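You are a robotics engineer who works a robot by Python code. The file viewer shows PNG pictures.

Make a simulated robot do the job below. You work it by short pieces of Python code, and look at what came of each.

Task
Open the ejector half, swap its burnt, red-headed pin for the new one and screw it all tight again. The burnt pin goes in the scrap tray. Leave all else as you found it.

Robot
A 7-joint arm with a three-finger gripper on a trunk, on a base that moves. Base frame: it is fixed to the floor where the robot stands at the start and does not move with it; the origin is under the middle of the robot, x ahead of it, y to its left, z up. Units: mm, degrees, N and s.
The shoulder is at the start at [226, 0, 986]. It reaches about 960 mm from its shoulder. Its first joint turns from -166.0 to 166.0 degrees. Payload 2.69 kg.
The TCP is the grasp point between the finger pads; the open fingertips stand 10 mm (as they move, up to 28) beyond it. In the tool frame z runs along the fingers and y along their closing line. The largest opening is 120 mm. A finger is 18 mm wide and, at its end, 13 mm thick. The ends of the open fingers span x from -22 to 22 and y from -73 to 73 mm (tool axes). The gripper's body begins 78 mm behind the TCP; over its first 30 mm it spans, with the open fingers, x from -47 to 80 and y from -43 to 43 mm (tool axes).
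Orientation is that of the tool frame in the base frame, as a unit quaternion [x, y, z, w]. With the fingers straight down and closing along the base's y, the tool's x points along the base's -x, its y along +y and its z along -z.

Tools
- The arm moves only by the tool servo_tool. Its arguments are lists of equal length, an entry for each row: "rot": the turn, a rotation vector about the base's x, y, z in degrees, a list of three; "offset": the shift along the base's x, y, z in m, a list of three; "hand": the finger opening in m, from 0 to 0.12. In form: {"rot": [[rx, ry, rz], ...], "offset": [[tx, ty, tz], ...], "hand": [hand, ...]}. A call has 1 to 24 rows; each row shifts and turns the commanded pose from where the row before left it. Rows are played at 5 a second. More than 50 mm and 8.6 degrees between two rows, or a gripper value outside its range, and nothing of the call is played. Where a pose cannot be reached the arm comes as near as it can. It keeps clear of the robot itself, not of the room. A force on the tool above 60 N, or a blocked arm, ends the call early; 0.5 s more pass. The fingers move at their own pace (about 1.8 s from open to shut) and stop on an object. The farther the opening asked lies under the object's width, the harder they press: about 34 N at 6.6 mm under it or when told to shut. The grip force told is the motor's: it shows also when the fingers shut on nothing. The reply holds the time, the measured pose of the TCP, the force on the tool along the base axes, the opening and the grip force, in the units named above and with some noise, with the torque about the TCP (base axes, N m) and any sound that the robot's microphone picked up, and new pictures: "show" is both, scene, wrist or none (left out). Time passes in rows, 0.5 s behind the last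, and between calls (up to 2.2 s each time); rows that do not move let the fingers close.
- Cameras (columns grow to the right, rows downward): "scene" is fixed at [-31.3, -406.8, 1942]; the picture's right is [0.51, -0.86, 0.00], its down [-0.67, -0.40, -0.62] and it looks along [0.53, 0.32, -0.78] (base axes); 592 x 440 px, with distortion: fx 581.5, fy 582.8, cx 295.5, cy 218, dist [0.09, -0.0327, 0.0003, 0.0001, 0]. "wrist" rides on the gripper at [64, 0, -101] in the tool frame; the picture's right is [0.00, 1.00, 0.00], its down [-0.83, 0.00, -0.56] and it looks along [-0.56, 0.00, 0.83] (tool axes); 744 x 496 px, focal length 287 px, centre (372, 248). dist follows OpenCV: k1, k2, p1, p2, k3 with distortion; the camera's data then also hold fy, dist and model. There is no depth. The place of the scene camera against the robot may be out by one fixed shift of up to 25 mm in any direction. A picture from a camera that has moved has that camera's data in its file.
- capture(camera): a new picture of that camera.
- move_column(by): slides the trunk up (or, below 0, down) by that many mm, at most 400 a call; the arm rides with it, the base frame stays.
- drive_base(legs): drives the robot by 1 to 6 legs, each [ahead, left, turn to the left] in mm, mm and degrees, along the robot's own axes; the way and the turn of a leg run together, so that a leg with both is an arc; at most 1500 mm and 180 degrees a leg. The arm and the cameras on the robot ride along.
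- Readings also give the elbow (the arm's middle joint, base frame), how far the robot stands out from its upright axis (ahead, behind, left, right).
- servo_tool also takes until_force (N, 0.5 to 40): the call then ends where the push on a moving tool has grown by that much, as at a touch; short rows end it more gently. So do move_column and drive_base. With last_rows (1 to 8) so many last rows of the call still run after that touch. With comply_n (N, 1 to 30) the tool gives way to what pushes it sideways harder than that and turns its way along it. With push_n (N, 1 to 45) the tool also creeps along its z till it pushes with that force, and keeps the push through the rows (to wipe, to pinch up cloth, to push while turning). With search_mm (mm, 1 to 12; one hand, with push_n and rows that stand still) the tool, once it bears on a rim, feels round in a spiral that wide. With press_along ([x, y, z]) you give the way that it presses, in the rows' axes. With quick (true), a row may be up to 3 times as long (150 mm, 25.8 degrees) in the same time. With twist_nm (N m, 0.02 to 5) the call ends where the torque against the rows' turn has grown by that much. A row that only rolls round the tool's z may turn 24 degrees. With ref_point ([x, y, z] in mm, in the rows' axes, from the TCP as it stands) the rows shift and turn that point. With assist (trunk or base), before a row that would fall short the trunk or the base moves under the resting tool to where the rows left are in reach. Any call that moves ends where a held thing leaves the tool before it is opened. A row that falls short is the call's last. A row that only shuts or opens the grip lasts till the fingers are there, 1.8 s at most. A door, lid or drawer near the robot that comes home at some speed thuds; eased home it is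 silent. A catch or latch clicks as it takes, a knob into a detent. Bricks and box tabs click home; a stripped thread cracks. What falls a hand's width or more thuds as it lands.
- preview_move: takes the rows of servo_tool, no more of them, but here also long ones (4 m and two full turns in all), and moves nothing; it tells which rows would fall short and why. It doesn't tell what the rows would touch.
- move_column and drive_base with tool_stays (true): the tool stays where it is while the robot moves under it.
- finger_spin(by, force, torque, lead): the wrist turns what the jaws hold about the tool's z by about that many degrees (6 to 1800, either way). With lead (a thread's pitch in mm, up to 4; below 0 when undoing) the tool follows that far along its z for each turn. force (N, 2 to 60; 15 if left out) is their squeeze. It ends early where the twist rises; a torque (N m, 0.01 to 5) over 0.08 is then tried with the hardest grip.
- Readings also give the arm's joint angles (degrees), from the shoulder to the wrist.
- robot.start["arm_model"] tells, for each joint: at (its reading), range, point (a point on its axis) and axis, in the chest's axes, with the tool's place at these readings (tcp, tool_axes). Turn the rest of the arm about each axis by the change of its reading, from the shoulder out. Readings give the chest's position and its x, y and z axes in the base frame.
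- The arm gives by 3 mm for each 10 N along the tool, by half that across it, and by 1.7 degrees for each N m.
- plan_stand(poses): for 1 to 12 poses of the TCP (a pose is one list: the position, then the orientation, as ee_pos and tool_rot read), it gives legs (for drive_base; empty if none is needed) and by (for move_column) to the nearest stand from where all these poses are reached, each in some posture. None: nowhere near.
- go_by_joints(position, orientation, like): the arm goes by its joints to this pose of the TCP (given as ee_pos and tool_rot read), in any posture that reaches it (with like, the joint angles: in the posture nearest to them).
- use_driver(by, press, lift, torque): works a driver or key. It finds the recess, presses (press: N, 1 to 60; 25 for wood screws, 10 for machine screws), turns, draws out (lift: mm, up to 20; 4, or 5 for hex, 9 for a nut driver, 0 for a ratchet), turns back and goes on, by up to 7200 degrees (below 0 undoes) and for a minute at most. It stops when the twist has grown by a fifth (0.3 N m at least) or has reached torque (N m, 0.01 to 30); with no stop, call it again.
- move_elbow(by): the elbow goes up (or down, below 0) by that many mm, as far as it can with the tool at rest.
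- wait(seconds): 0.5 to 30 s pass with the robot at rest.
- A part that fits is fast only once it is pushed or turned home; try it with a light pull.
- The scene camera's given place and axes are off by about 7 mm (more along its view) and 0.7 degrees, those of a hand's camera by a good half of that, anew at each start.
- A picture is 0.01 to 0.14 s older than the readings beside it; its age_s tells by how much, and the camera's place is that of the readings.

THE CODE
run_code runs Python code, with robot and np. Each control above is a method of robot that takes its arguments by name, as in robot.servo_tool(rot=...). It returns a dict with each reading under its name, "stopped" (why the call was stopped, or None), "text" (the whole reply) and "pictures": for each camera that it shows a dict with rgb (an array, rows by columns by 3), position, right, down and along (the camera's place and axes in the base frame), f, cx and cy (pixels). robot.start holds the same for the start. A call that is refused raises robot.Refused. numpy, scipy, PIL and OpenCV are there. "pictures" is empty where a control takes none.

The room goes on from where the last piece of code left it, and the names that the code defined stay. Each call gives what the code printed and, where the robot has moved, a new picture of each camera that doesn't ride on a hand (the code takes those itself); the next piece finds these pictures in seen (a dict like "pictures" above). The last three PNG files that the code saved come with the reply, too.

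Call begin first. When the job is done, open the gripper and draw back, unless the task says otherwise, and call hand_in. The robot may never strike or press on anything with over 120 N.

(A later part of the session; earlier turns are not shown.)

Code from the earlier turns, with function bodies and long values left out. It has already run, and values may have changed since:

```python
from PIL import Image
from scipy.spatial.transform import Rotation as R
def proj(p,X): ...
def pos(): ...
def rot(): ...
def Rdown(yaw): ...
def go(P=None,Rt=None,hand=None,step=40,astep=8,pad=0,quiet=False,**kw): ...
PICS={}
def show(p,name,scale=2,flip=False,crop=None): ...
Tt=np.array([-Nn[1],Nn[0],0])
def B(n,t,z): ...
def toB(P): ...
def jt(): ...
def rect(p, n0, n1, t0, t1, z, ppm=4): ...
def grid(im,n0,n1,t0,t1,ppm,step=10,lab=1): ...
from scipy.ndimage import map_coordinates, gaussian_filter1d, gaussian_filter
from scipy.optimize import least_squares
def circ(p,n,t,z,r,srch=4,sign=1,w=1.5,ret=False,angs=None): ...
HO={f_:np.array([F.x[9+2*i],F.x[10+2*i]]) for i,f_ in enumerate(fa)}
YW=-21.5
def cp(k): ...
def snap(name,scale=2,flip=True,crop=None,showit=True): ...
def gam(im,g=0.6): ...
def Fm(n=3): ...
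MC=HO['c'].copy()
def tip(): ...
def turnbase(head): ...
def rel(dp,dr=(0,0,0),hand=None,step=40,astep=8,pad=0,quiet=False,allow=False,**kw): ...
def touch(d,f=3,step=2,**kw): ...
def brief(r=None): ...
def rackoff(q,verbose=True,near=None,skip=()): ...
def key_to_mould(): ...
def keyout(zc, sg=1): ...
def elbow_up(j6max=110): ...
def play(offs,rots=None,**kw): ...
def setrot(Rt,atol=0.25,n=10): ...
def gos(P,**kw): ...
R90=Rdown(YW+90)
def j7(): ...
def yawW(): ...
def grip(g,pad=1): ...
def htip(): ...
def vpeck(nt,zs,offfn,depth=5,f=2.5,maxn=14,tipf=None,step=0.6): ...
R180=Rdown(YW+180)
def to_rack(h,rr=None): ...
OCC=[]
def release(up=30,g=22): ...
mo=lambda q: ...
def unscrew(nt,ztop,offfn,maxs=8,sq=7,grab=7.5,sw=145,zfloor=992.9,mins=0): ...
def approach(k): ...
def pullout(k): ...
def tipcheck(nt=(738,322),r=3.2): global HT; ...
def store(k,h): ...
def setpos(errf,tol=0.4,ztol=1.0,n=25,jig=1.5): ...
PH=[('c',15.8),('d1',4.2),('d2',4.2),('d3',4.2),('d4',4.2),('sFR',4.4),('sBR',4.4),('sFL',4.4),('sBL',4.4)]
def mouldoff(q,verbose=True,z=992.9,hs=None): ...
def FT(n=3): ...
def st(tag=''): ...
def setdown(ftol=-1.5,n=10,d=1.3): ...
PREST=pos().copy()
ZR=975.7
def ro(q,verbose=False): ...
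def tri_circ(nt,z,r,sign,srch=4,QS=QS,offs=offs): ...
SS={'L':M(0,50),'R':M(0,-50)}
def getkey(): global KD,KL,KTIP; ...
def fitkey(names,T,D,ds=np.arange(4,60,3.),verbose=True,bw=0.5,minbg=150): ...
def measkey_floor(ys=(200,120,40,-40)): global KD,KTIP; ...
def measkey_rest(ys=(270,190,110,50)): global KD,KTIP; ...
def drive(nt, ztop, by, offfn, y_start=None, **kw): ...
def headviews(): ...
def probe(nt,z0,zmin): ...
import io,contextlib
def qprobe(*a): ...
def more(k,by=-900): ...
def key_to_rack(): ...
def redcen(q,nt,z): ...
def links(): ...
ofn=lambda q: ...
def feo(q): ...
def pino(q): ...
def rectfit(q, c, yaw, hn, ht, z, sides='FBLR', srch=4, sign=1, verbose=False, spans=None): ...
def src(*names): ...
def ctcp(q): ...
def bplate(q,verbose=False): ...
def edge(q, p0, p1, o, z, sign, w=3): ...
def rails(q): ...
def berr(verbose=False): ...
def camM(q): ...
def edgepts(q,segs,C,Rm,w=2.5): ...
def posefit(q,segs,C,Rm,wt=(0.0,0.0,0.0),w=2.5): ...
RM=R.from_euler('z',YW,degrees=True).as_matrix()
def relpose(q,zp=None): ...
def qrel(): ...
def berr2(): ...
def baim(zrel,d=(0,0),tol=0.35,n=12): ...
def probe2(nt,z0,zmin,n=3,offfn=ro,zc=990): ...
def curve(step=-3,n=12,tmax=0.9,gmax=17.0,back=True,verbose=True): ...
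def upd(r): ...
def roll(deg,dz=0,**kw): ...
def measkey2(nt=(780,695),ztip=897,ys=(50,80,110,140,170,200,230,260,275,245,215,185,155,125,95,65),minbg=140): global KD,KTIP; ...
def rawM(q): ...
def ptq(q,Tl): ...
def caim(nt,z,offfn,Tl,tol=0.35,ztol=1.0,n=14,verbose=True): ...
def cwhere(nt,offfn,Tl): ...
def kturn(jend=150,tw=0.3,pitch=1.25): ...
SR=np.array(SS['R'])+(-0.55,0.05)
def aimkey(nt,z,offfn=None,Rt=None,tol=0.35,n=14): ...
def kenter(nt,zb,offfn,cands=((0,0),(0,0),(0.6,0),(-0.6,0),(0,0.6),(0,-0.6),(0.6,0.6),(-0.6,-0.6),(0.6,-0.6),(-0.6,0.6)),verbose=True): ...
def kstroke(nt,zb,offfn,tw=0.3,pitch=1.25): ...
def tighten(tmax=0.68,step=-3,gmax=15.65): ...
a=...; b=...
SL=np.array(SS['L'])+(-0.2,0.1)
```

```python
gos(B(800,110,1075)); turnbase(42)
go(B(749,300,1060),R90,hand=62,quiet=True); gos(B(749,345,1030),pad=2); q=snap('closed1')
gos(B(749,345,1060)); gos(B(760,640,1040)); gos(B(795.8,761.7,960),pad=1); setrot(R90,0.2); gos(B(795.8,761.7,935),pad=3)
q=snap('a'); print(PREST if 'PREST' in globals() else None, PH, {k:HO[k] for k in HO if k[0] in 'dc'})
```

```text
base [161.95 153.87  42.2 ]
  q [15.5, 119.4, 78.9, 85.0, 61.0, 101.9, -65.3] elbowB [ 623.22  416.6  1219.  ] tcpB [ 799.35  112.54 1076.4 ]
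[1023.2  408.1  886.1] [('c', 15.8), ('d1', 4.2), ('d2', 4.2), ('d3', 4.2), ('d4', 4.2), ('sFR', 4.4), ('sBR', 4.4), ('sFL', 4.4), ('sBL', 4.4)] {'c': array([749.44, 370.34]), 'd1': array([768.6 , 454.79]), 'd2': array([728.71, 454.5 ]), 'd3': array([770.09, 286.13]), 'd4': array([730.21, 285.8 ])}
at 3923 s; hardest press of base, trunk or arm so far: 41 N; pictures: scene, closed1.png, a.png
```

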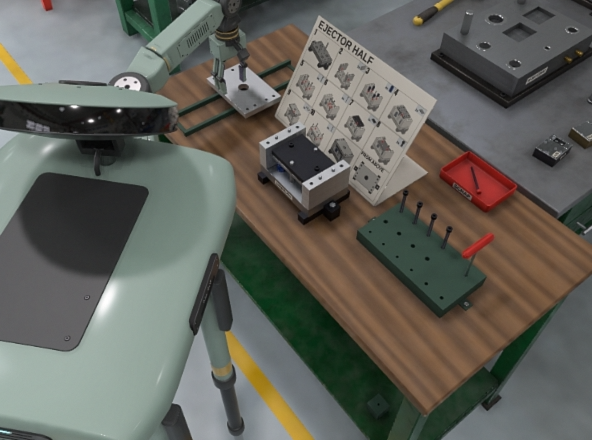

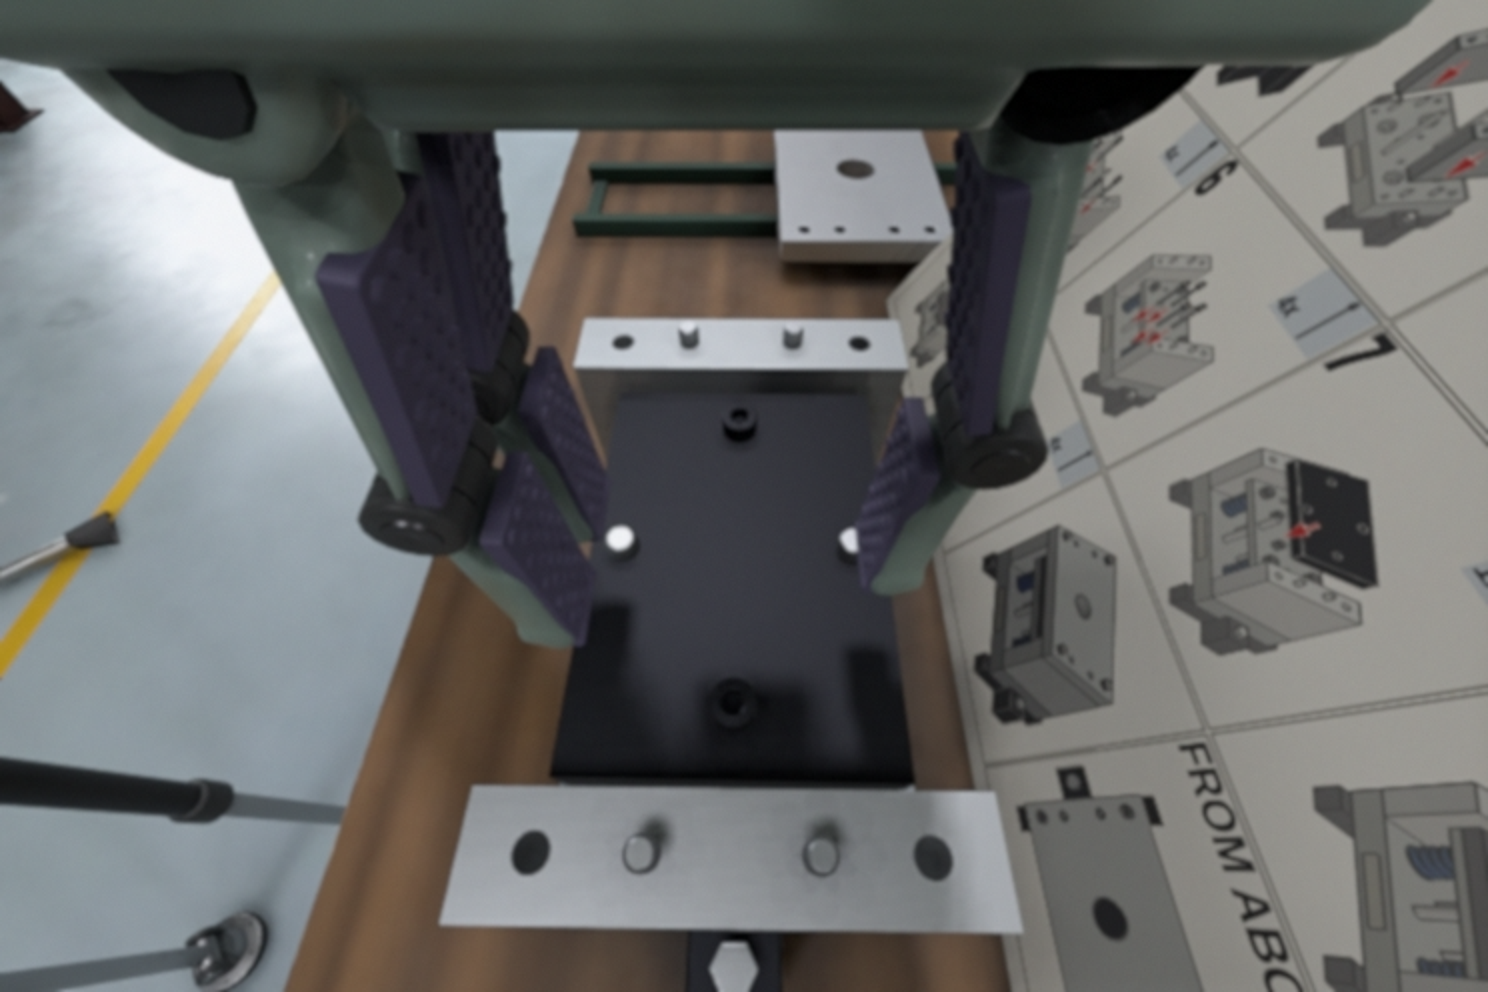

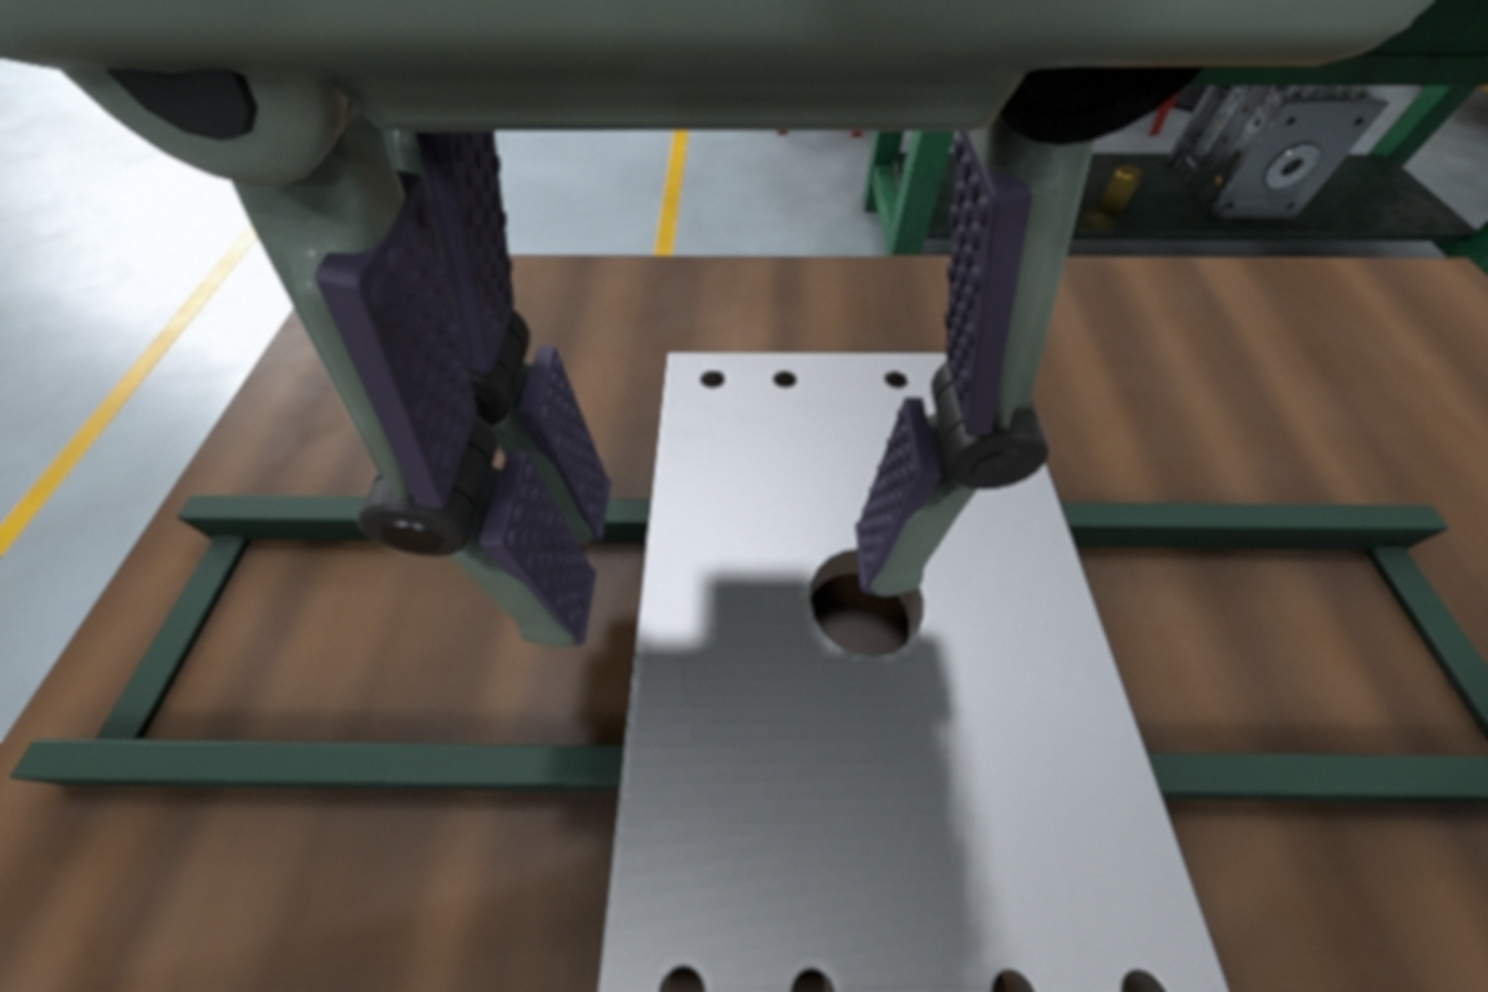

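```python
def cseg(x,y,r,a0=0,a1=360,da=20,sg=1,z=0):
    return [((x+r*np.cos(a),y+r*np.sin(a),z),)*2+((np.cos(a),np.sin(a),0),sg,1) for a in np.radians(np.arange(a0,a1,da))]
TSEG=[((-63,-70,0),(-63,-30,0),(-1,0,0),-1,10),((-63,40,0),(-63,96,0),(-1,0,0),-1,10),((63,-70,0),(63,-10,0),(1,0,0),-1,12),((-61,98.5,0),(30,98.5,0),(0,1,0),-1,16)]
TH=sum([cseg(x,84.5,r_,da=30) for x,r_ in((-46,4.4),(-20,4.2),(20,4.2))],[])
q=cp('a'); Cp,Rp,n1,m1=posefit(q,TSEG,B(834,762,884.5),RM,wt=(1,1,0),w=4); print(toB(Cp),R.from_matrix(RM.T@Rp).as_rotvec(degrees=True),n1,m1)
Cp,Rp,n1,m1=posefit(q,TSEG+TH+cseg(0,0,15.8,170,350,12),Cp,Rp,wt=(1,1,0),w=1.5); print(toB(Cp),R.from_matrix(RM.T@Rp).as_rotvec(degrees=True),n1,m1)
print(circ(q,*toB(Cp),15.8,angs=np.arange(170,350,6)),'cam tcp',toB(ptq(q,[0,0,0])),toB(pos()))
```

```text
[834.36 760.57 884.35] [0.22 0.1  0.32] 48 0.0470126031385405
[834.34 761.32 884.17] [-0.08  0.15  0.36] 99 0.09885890454795998
[834.39 760.86  15.4    0.8 ] cam tcp [796.41 760.68 933.98] [797.83 759.91 935.1 ]
at 3923 s; hardest press of base, trunk or arm so far: 41 N; pictures: none, as the robot has not moved
```

```python
RT=Rdown(YW+90.3); PG=np.array([834.35-38.1,760.8-0.5])
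gos(B(*PG,916),pad=1); setrot(RT,0.2)
setpos(lambda:B(*PG,915)-0.5*(pos()+ptq(snap('tmp',showit=False),[0,0,0])),0.6,1.5,6)
r=touch([0,0,886.1-pos()[2]],4,step=4); brief(r)
if not r['stopped']:
    setpos(lambda:B(*PG,886.1)-pos(),1.0,0.8,4,jig=1.2)
st(); q=snap('a')
```

```text
t 3929.9 B [796.8  761.11 886.5 ] yawW 90.2 z [0.1 0.1] F [0.96 0.82 0.1 ] T [ 0.    0.02 -0.01] gap 62.2 gf 0.0 | stop: 
 B [796.93 761.05 886.8 ] tilt(z->n,t) [0.06 0.1 ] yaw 90.2 F [0.09 0.1  0.15] T [ 0.01 -0.    0.01] gap 62.2
at 3931 s; hardest press of base, trunk or arm so far: 41 N; pictures: scene, a.png
```

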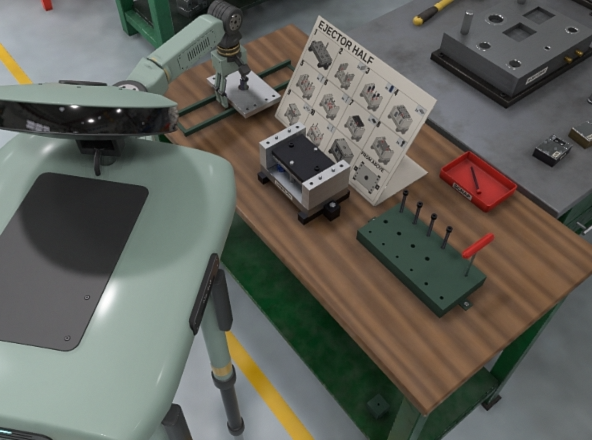

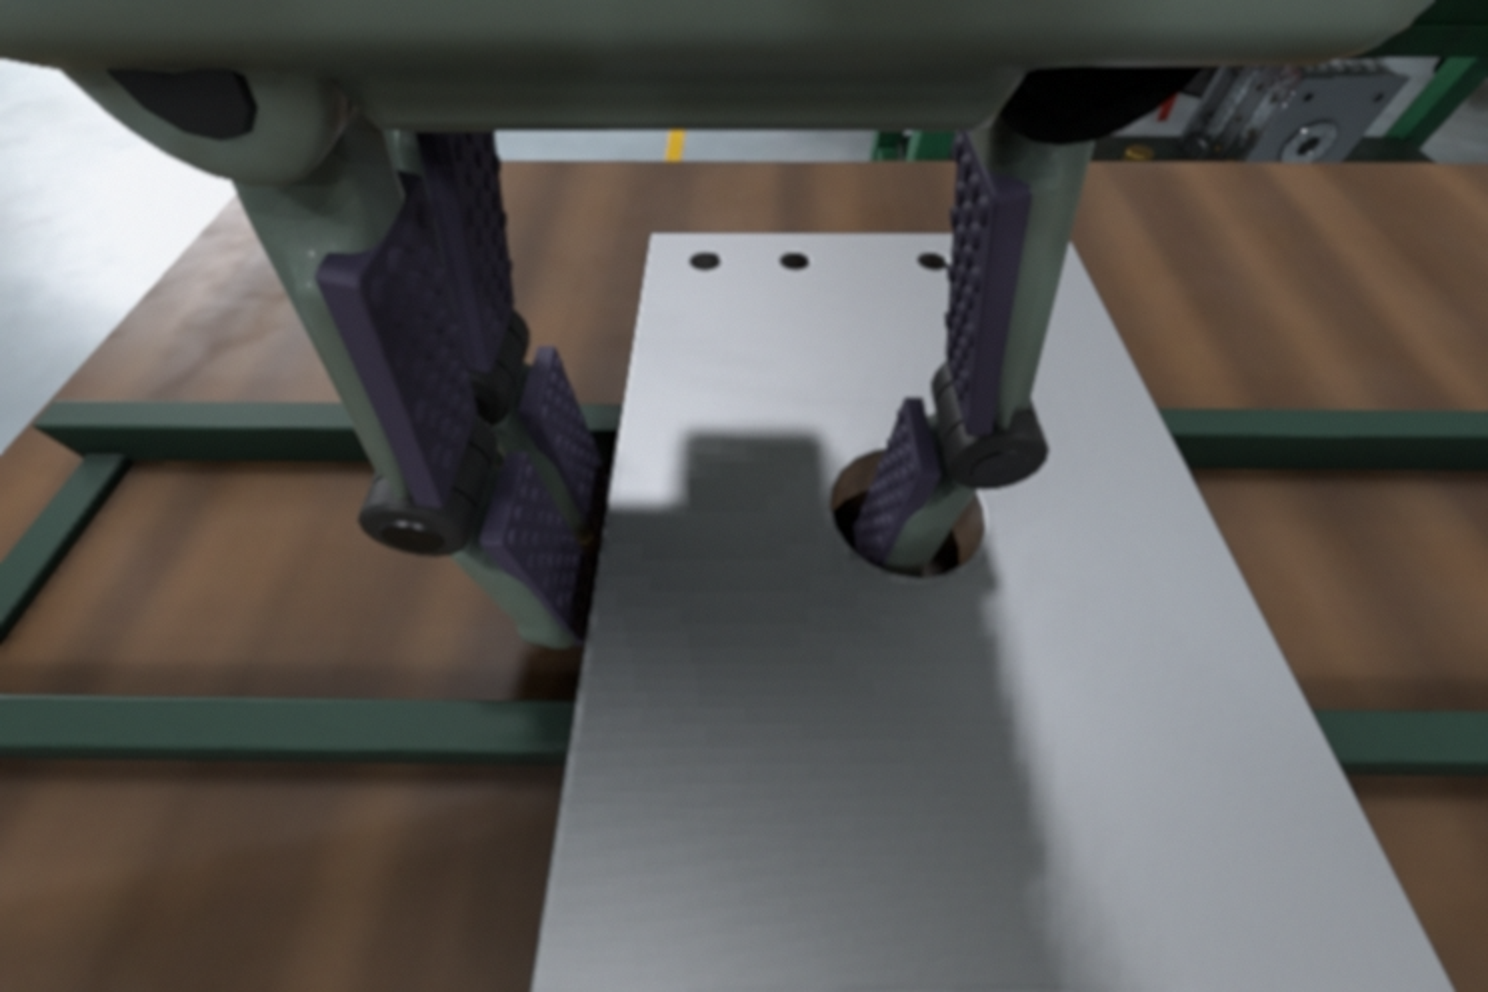

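```python
grip(54); grip(48,2); grip(0,3); st('grip')
rel([0,0,25],step=4,until_force=22,pad=2,quiet=True); st('lifted')
TSEG2=[((-63,-60,0),(-63,-28,0),(-1,0,0),-1,10),((-63,45,0),(-63,96,0),(-1,0,0),-1,12),((63,-65,0),(63,90,0),(1,0,0),-1,24),((-61,98.5,0),(20,98.5,0),(0,1,0),-1,16)]
def tplate(q):
    T=ptq(q,[0,0,0]); Rm=(q['trot']*R90.inv()).as_matrix()@RM
    Cp,Rp,n1,m1=posefit(q,TSEG2,T+B(38.1,0.3,-2.3),Rm,wt=(0.1,0.1,0),w=4)
    Cp,Rp,n1,m1=posefit(q,TSEG2+TH+cseg(0,0,15.5,250,360,10),Cp,Rp,wt=(0.1,0.1,0),w=1.5)
    print('plate-tcp',toB(Cp-T),'rot',R.from_matrix(RM.T@Rp).as_rotvec(degrees=True),n1,round(m1,3)); return Cp,Rp
q=snap('a'); tplate(q);
```

```text
grip B [797.04 761.31 887.2 ] tilt(z->n,t) [-0.06 -0.1 ] yaw 90.2 F [-2.96  1.28  0.34] T [-0.02  0.02 -0.02] gap 46.3
lifted B [796.38 760.29 911.8 ] tilt(z->n,t) [-0.19  0.13] yaw 90.3 F [ -0.22   0.02 -10.8 ] T [-0.01  0.42  0.03] gap 46.8
plate-tcp [39.96  0.12 -3.71] rot [0.13 1.47 0.26] 98 0.077
at 3939 s; hardest press of base, trunk or arm so far: 41 N; pictures: scene, a.png
```

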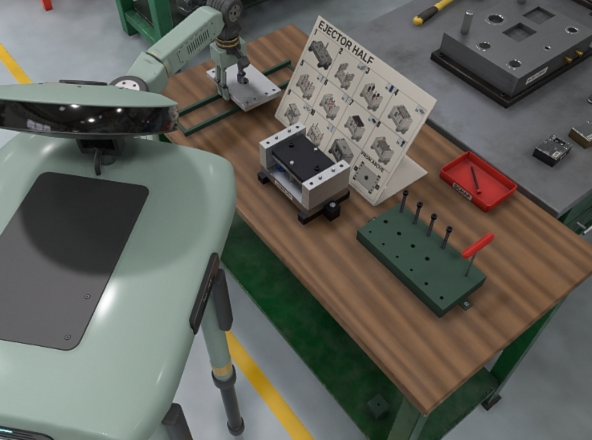

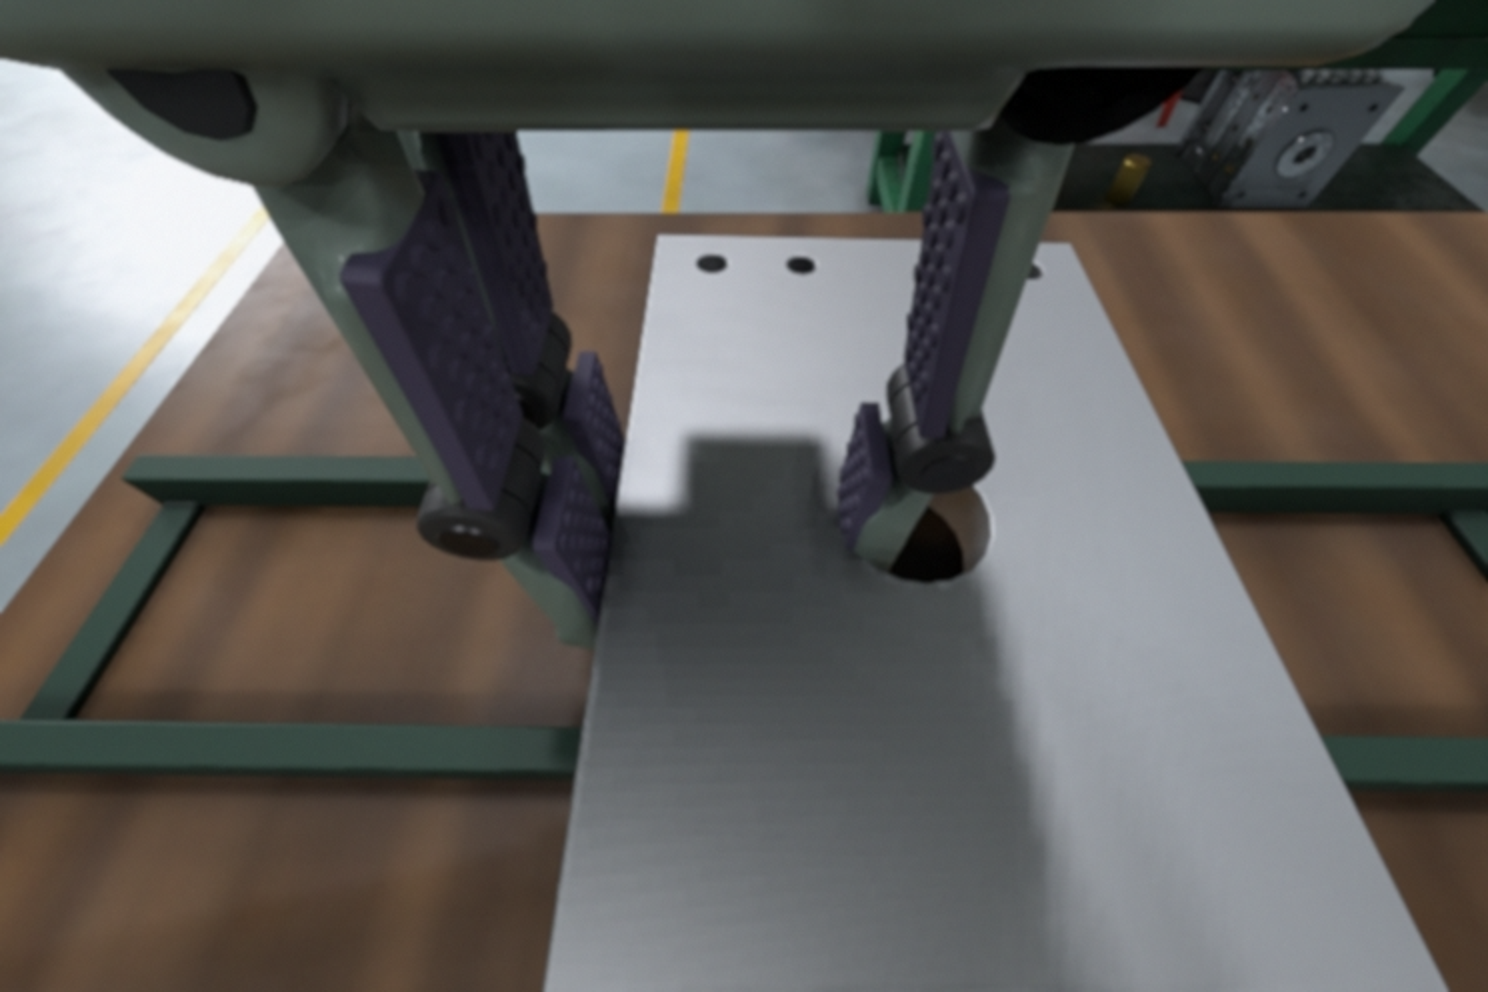

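```python
gos(B(796,760,1048),step=15); gos(B(720,640,1048),step=15); gos(B(709.5,370.2,1048),step=15,pad=2)
st(); q=snap('a'); tplate(q)
for k in ['g1','g2','g3','g4','g5','g6','o1','o2','o3','top1']: print(k,toB(PICS[k]['tcp']))
show(cp('g3'),'b',2,True)
```

```text
B [ 710.94  370.07 1048.9 ] tilt(z->n,t) [-0.1   0.06] yaw 90.2 F [ -0.    -0.03 -10.51] T [ 0.02  0.41 -0.01] gap 46.8
plate-tcp [40.04  0.42 -4.02] rot [0.29 1.62 0.32] 89 0.132
g1 [ 711.83  369.46 1025.6 ]
g2 [712.03 369.76 989.9 ]
g3 [710.25 369.9  994.5 ]
g4 [ 709.7   369.14 1029.  ]
g5 [797.74 763.32 904.1 ]
g6 [789.43 741.2  990.6 ]
o1 [ 749.38  346.45 1028.4 ]
o2 [ 745.7   373.98 1026.  ]
o3 [ 749.24  388.46 1031.1 ]
top1 [ 749.92  368.35 1069.2 ]
at 3949 s; hardest press of base, trunk or arm so far: 41 N; pictures: scene, a.png, b.png
```

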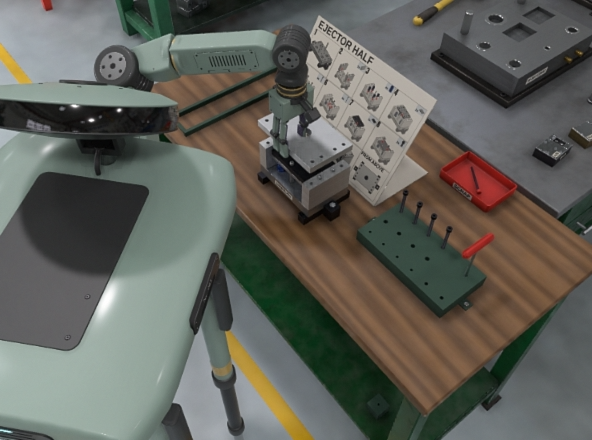

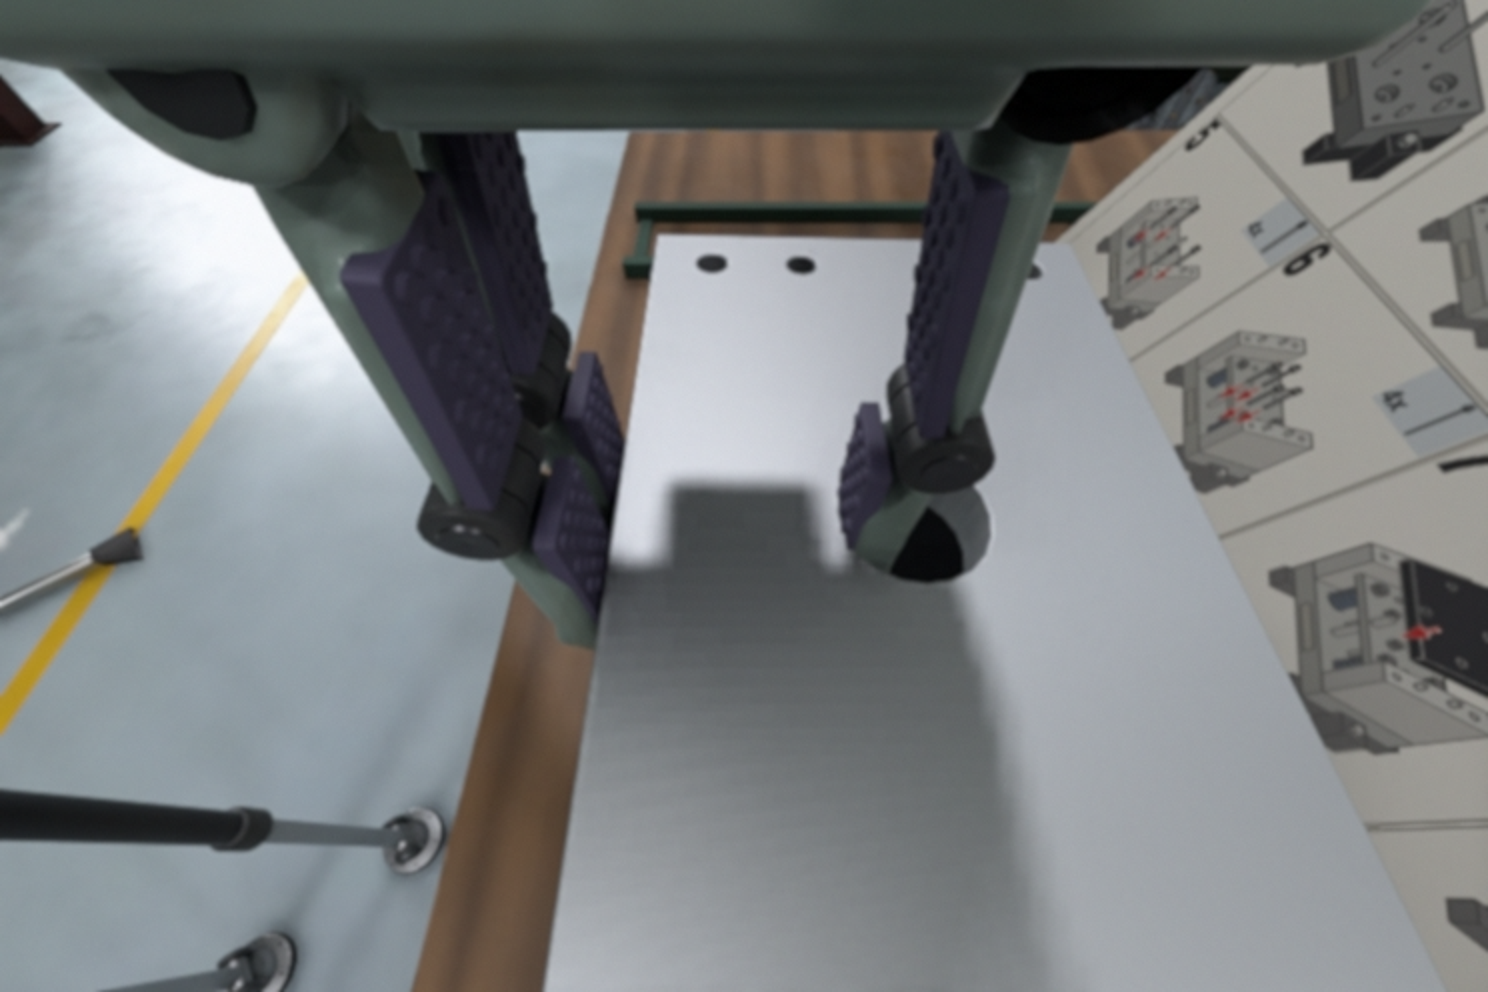

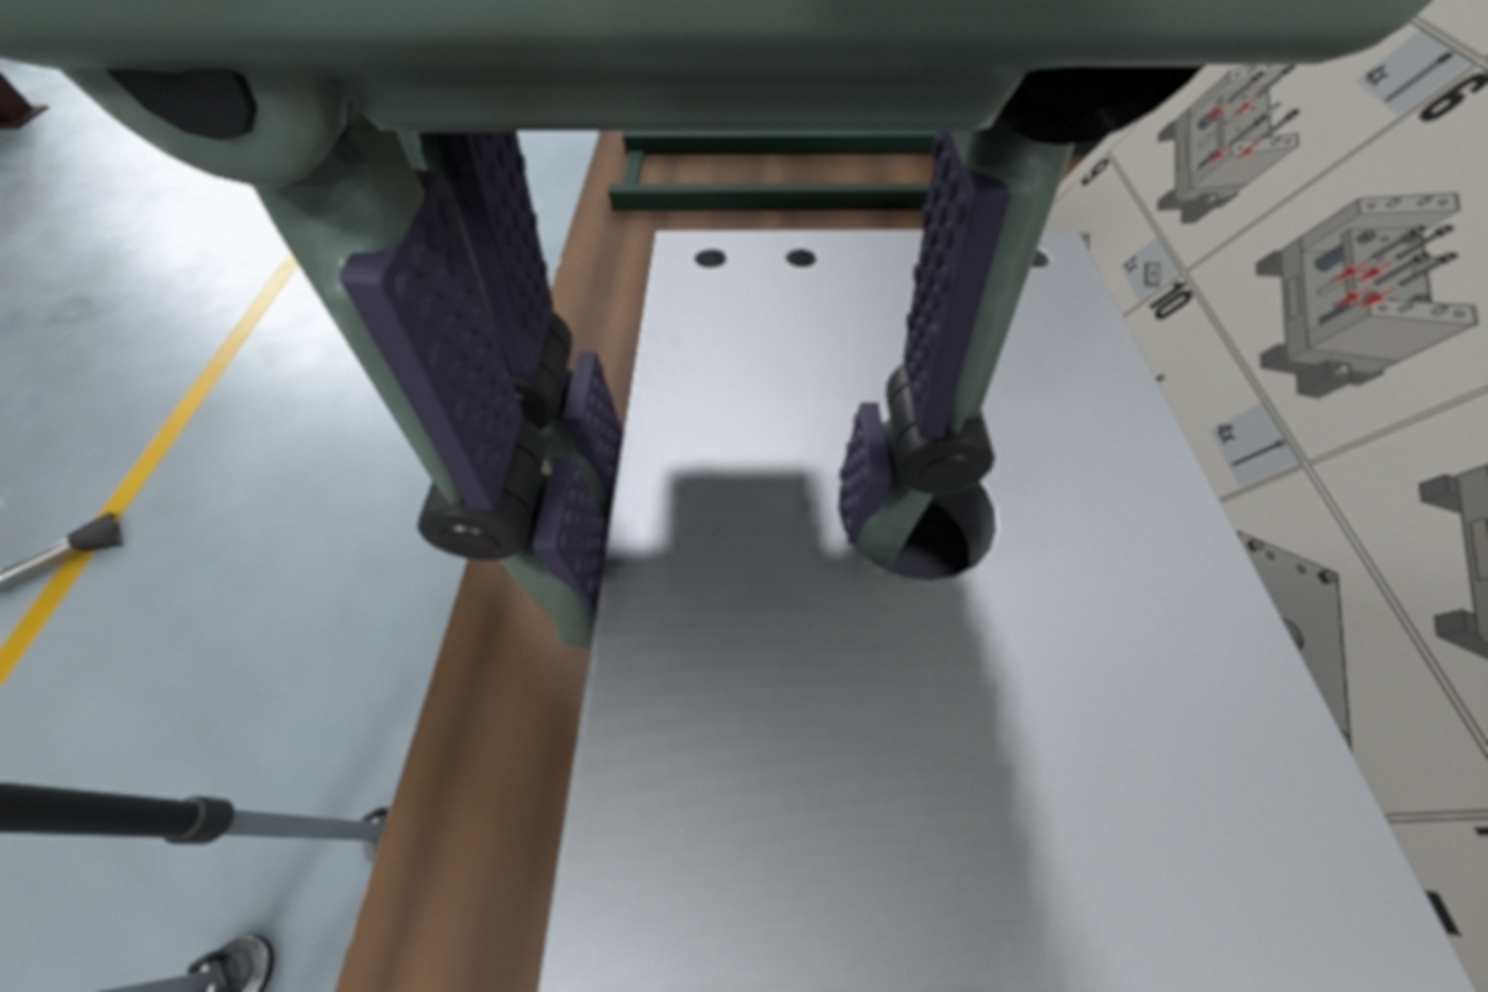

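```python
from scipy.ndimage import gaussian_filter
def shiftq(q,d,rv=None):
    q2=dict(q); q2['position']=q['position']+d
    if rv is not None:
        Rr=R.from_rotvec(np.radians(rv))
        for k in ('right','down','along'): q2[k]=Rr.apply(q[k])
    return q2
def seatedref(k):
    q=cp(k); Cp,Rp,n1,m1=posefit(q,TSEG2,B(*MC,992.9),RM,wt=(1,1,0),w=4); Cp,Rp,n1,m1=posefit(q,TSEG2+TH,Cp,Rp,wt=(1,1,0),w=1.5)
    print(k,toB(Cp),R.from_matrix(RM.T@Rp).as_rotvec(degrees=True),n1,round(m1,3))
    Rc=R.from_matrix(RM@Rp.T); q2=shiftq(q,np.zeros(3),Rc.as_rotvec(degrees=True)); q2['position']=B(*MC,992.9)+Rc.apply(q['position']-Cp); return q2
def bp(q,s=1.0):
    g=q['rgb'].astype(float).mean(2); return gaussian_filter(g,s)/gaussian_filter(g,6)-1
def cardmask(uv):
    x=2*(744-uv[:,0]); y=2*(496-uv[:,1]); return (x>1130+(y-240)*0.53)&(x>1130)&(y>170)&(x<1476)&(y<900)
def cardpts(q,pl):
    u,v=np.meshgrid(np.arange(4,200,1.5),np.arange(40,420,1.5)); uv=np.c_[u.ravel(),v.ravel()]; uv=uv[cardmask(uv)]
    d=q['along']+np.outer((uv[:,0]-q['cx'])/q['f'],q['right'])+np.outer((uv[:,1]-q['cy'])/q['f'],q['down'])
    nrm=B(1,pl[2],-np.tan(np.radians(pl[1]))); P0=B(pl[0],420,955)
    X=q['position']+d*(((P0-q['position'])@nrm)/(d@nrm))[:,None]; return X,uv
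def cardloc(qr,q,pl,wr=3.0):
    X,uv=cardpts(qr,pl); m=cardmask(proj(q,X)); X=X[m];uv=uv[m]; x=np.zeros(6)
    for s in (2.0,1.0):
        Ir=map_coordinates(bp(qr,s),[uv[:,1],uv[:,0]],order=1); Ic=bp(q,s)
        def res(x):
            w=proj(shiftq(q,x[:3],x[3:]),X); return np.r_[map_coordinates(Ic,[w[:,1],w[:,0]],order=1,mode='nearest')-Ir,x[3:]*wr]
        f=least_squares(res,x,diff_step=None,x_scale=[1,1,1,.3,.3,.3],jac=lambda x:np.array([(res(x+e)-res(x-e))/(2*e.sum()) for e in np.diag([.1,.1,.1,.03,.03,.03])]).T); x=f.x
    return x,np.std(f.fun)/np.std(Ir)
G={k:seatedref(k) for k in ('g1','g2','g3')}
for pl in [(912.7,30,0),(910,30,0),(915.5,30,0),(912.7,28,0),(912.7,32,0)]:
    out=[]
    for a,b in (('g3','g1'),('g2','g1'),('g3','g2')):
        x,e=cardloc(G[a],G[b],pl); out.append((np.round(toB(x[:3]),2).tolist(),np.round(x[3:],2).tolist(),round(e,3)))
    print(pl,out)
```

```text
g1 [750.02 370.15 992.05] [-0.09  0.2   0.17] 92 0.104
g2 [749.46 369.82 993.32] [ 0.05 -0.    0.12] 88 0.099
g3 [749.28 370.98 992.58] [0.07 0.06 0.32] 81 0.053
(912.7, 30, 0) [([0.08, -0.04, -0.28], [-0.0, 0.01, -0.01], np.float64(0.173)), ([0.06, 0.07, 0.32], [-0.06, 0.02, 0.06], np.float64(0.184)), ([-0.2, -0.08, -0.54], [0.07, -0.02, -0.1], np.float64(0.062))]
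(910, 30, 0) [([0.08, -0.03, -0.59], [-0.0, 0.01, -0.01], np.float64(0.173)), ([0.07, 0.08, -0.04], [-0.06, 0.02, 0.06], np.float64(0.184)), ([-0.21, -0.07, -0.5], [0.07, -0.02, -0.1], np.float64(0.062))]
(915.5, 30, 0) [([0.09, -0.05, 0.04], [-0.01, 0.01, -0.01], np.float64(0.174)), ([0.06, 0.07, 0.68], [-0.06, 0.02, 0.06], np.float64(0.184)), ([-0.19, -0.09, -0.57], [0.07, -0.02, -0.1], np.float64(0.062))]
(912.7, 28, 0) [([0.28, 0.01, -0.44], [-0.01, 0.01, 0.01], np.float64(0.172)), ([0.28, 0.13, 0.13], [-0.07, 0.02, 0.08], np.float64(0.187)), ([-0.25, -0.07, -0.52], [0.06, -0.02, -0.11], np.float64(0.063))]
(912.7, 32, 0) [([-0.13, -0.09, -0.12], [0.0, 0.01, -0.04], np.float64(0.179)), ([-0.19, 0.02, 0.48], [-0.06, 0.01, 0.03], np.float64(0.186)), ([-0.16, -0.08, -0.55], [0.07, -0.02, -0.1], np.float64(0.061))]
at 3949 s; hardest press of base, trunk or arm so far: 41 N; pictures: none, as the robot has not moved
```

```python
PL=(912.7,30,0)
def tstate(full=False):
    q=snap('tmp',showit=False); xs=[cardloc(G[k],q,PL)[0] for k in (('g1','g3') if full else ('g3',))]; x=np.mean(xs,0)
    q2=shiftq(q,x[:3],x[3:]); T=ptq(q,[0,0,0])+x[:3]; Rm=R.from_rotvec(np.radians(1.5)*Tt).as_matrix()@(q['trot']*R90.inv()).as_matrix()@RM
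    Cp,Rp,n1,m1=posefit(q2,TSEG2,T+B(40,0.3,-3.5),Rm,wt=(0.1,0.1,0),w=3)
    Cp,Rp,n1,m1=posefit(q2,TSEG2+TH,Cp,Rp,wt=(0.1,0.1,0),w=1.5)
    Cb=Cp+Rp@[0,0,-17.2]
    return RM.T@(Cb-B(*MC,ZR)),R.from_matrix(RM.T@Rp).as_rotvec(degrees=True),toB(x[:3])
RT=R.from_rotvec(np.radians(-1.5)*Tt)*R90
go(B(709.5,370.2,1025),RT,quiet=True,step=8,pad=1); setrot(RT,0.2)
r=touch([0,0,-12],3,step=3); Fm()
for i in range(3): print(tstate(True)); rel([0,0,1.5*(-1)**i],pad=1,quiet=True)
st()
```

```text
(array([-0.1 ,  0.33, 18.45]), array([ 0.23, -0.23,  0.09]), array([ 0.16, -1.05,  0.55]))
(array([-0.01,  0.87, 20.04]), array([ 0.17, -0.23,  0.05]), array([-0.58, -1.51,  0.08]))
(array([-1.11,  1.36, 18.65]), array([ 0.08, -0.22, -0.05]), array([-0.26, -0.24,  0.74]))
 B [ 709.08  370.94 1015.4 ] tilt(z->n,t) [ 1.59 -0.1 ] yaw 89.9 F [ -0.02   0.15 -10.38] T [-0.01  0.41  0.02] gap 46.8
at 3956 s; hardest press of base, trunk or arm so far: 41 N; pictures: scene
```

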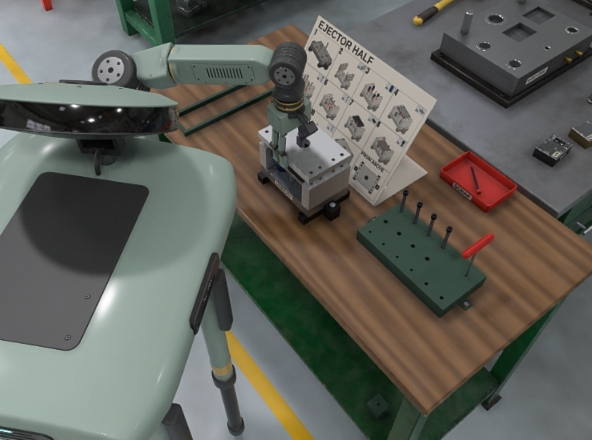

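```python
def taim(h,d=(0,0),tol=0.3,n=12):
    ok,i,e=setpos(lambda:RM@(np.array([d[0],d[1],h])-tstate()[0]),tol,1.0,n); print('aim',ok,i,toB(e)); return ok
taim(12.5); s=tstate(True); print(s)
if abs(s[1][2])>0.25 or np.linalg.norm(s[1][:2])>0.5:
    RT=R.from_rotvec(-RM@np.radians(s[1]))*rot(); setrot(RT,0.2); taim(12.5); print(tstate(True))
r=play([[0,0,-2]]*4,until_force=3); brief(r); st(); print(tstate(True))
```

```text
aim True 3 [ 0.24  0.12 -0.33]
(array([-0.28, -0.09, 12.98]), array([ 0.16, -0.25, -0.01]), array([0.28, 0.16, 0.56]))
t 3959.2 B [ 709.82  370.16 1000.1 ] yawW 89.9 z [ 1.6 -0.1] F [  0.06  -0.41 -10.9 ] T [-0.03  0.41 -0.05] gap 46.8 gf 33.8 | stop: 
 B [ 709.86  370.07 1000.1 ] tilt(z->n,t) [ 1.59 -0.1 ] yaw 89.9 F [ -0.1   -0.3  -10.71] T [-0.01  0.42 -0.03] gap 46.8
(array([0.78, 0.23, 4.39]), array([ 0.09, -0.09,  0.06]), array([-0.97, -0.61, -0.03]))
at 3960 s; hardest press of base, trunk or arm so far: 41 N; pictures: scene
```

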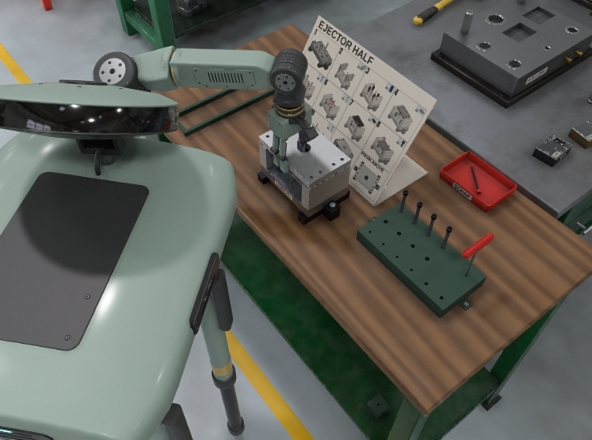

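```python
r=play([B(-0.15,-0.05,-1.5)]*4,until_force=4); st(); print(tstate())
for i in range(8):
    F_,T_=st()
    if F_[2]>-2: break
    tl=toB(rot().apply([0,0,1]))[0]*57.3
    rel([0,0,-1.1],dr=Tt*min(0.5,max(tl-0.1,0)),quiet=True)
print(tstate())
grip(52); grip(60); st('open'); print(tstate(True))
q=snap('a')
```

```text
B [708.84 370.19 995.6 ] tilt(z->n,t) [ 1.49 -0.03] yaw 90.1 F [  3.17   0.02 -10.32] T [-0.01  0.38  0.04] gap 46.8
(array([-0.45,  0.09,  0.23]), array([ 0.05, -0.22,  0.11]), array([-0.28, -0.05,  0.09]))
 B [708.84 370.19 995.6 ] tilt(z->n,t) [ 1.49 -0.03] yaw 90.1 F [  3.14  -0.22 -10.64] T [0.   0.36 0.07] gap 46.8
 B [708.97 370.14 995.4 ] tilt(z->n,t) [ 1.18 -0.1 ] yaw 90.1 F [ 3.94 -0.   -8.91] T [-0.    0.21 -0.01] gap 46.8
 B [708.97 370.14 995.3 ] tilt(z->n,t) [ 1.18 -0.1 ] yaw 89.9 F [ 3.27  0.25 -6.2 ] T [ 0.03 -0.12 -0.01] gap 46.8
 B [709.01 370.04 995.4 ] tilt(z->n,t) [0.98 0.03] yaw 90.0 F [ 3.27  0.63 -3.65] T [-0.15 -0.25 -0.02] gap 46.8
 B [709.01 370.04 995.5 ] tilt(z->n,t) [0.64 0.13] yaw 90.0 F [ 3.65  1.19 -0.42] T [ 0.03 -0.56  0.  ] gap 46.4
(array([-0.49, -0.15, -0.34]), array([0.06, 0.12, 0.03]), array([ 0.49,  0.35, -0.82]))
open B [709.81 368.86 996.3 ] tilt(z->n,t) [-0.73 -0.06] yaw 90.0 F [-0.21 -0.37  0.22] T [ 0.02  0.01 -0.01] gap 60.5
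(array([-0.29, -0.29, -0.2 ]), array([0.15, 0.11, 0.02]), array([ 0.42,  0.41, -0.37]))
at 3973 s; hardest press of base, trunk or arm so far: 41 N; pictures: scene, a.png
```

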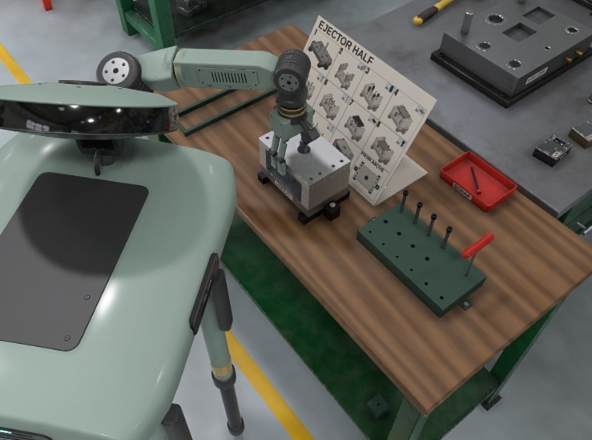

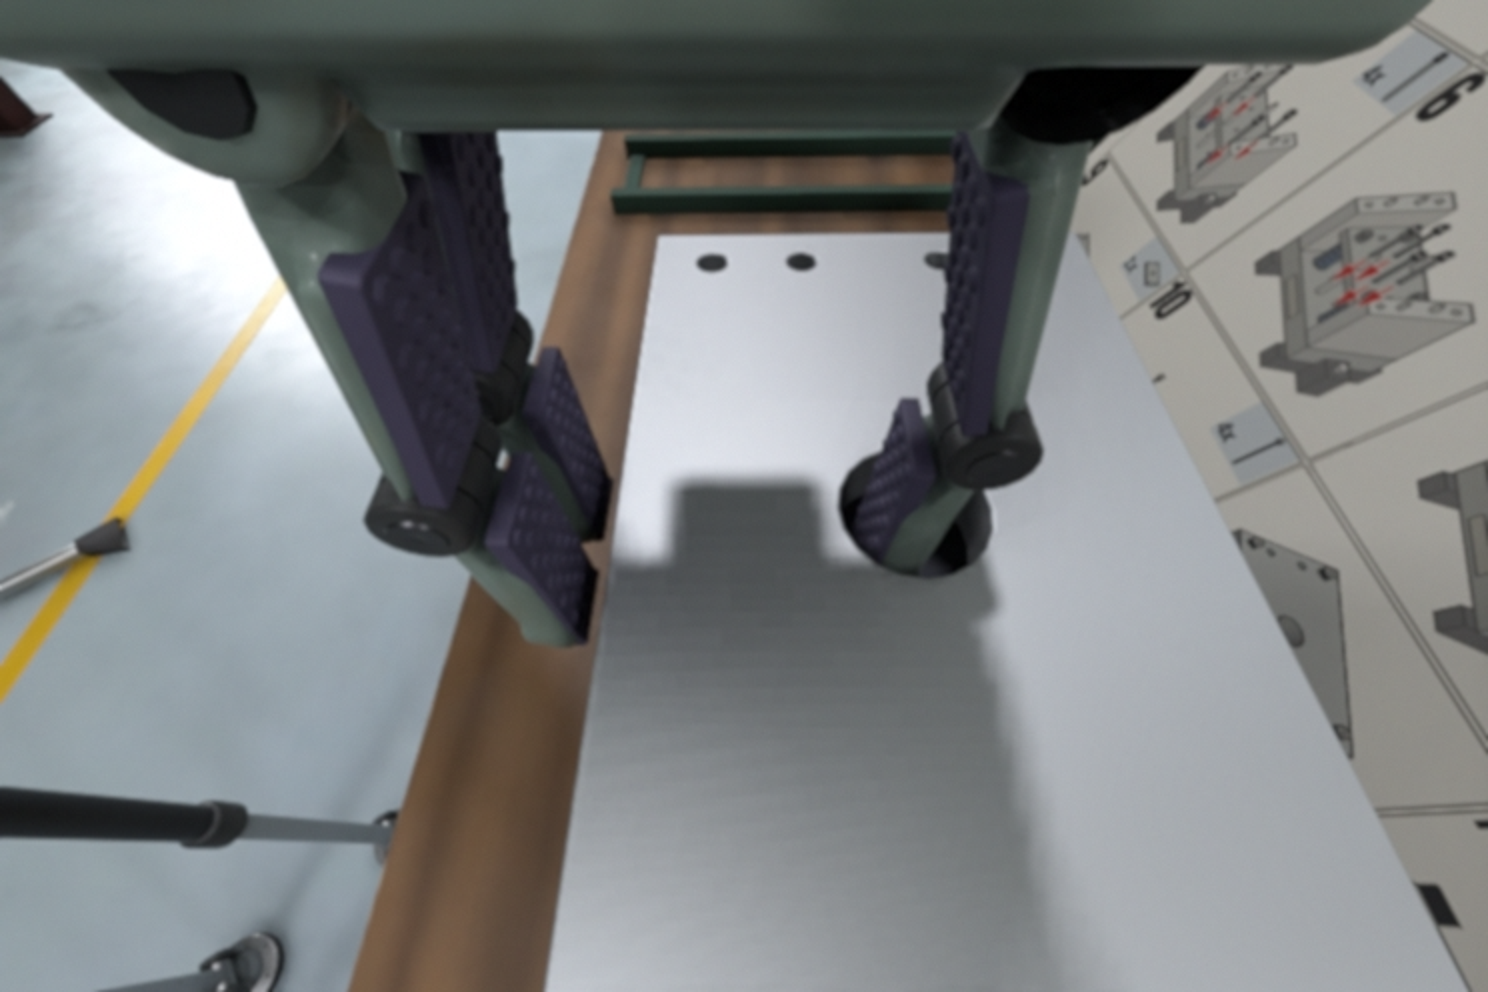

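```python
rel([0,0,35],step=5,until_force=5,quiet=True); gos(B(730,360,1062))
go(B(749,370,1065),R180,hand=40,quiet=True,pad=2); q=snap('b',showit=False); print(mouldoff(q))
gos(B(800,150,1060)); turnbase(32)
go(B(*HO['b1'],1030),R180,hand=40,quiet=True); gos(B(HO['b1'][0]-5,76,1020),pad=3)
q=snap('a'); o=rackoff(q,True,skip=OCC)
def headpos(q,h,o,z=959.6):
    c=circ(q,*(HO[h]+o),z,3.2,srch=4); return c
ims=[]
for h in OCC:
    n,t=HO[h]+o; c=headpos(q,h,o); print(h,None if c is None else (c[:2]-HO[h]-o,c[2:]))
    ims.append(grid(gam(rect(q,n-12,n+12,t-12,t+12,959.6,14)),n-12,n+12,t-12,t+12,14,5,2))
Image.fromarray(np.hstack(ims)).save('hd.png')
```

```text
mould offsets [[-0.78, 1.02], [-0.52, 1.37], [-0.76, 1.5], [-0.82, 0.5], [-0.95, 0.52], [-0.81, 0.56], [-0.96, 1.4], [-0.64, 1.17]]
[-0.8  1.1]
base [162.75 160.45  31.9 ]
  q [-7.0, 114.6, 72.0, 96.7, 62.7, 103.2, -65.7] elbowB [ 623.84  452.98 1196.4 ] tcpB [ 799.7   150.64 1059.3 ]
rack offsets [[1.0, 0.01], [0.99, 0.23], [1.08, 0.34], [1.63, 0.61]]
b3 (array([ 0.36, -0.95]), array([3.26, 0.92]))
b2 (array([0.36, 0.35]), array([3.47, 0.92]))
b1 (array([ 0.7 , -0.81]), array([3.46, 0.69]))
b0 (array([ 0.49, -0.29]), array([3.27, 0.69]))
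at 3984 s; hardest press of base, trunk or arm so far: 41 N; pictures: scene, a.png, hd.png
```

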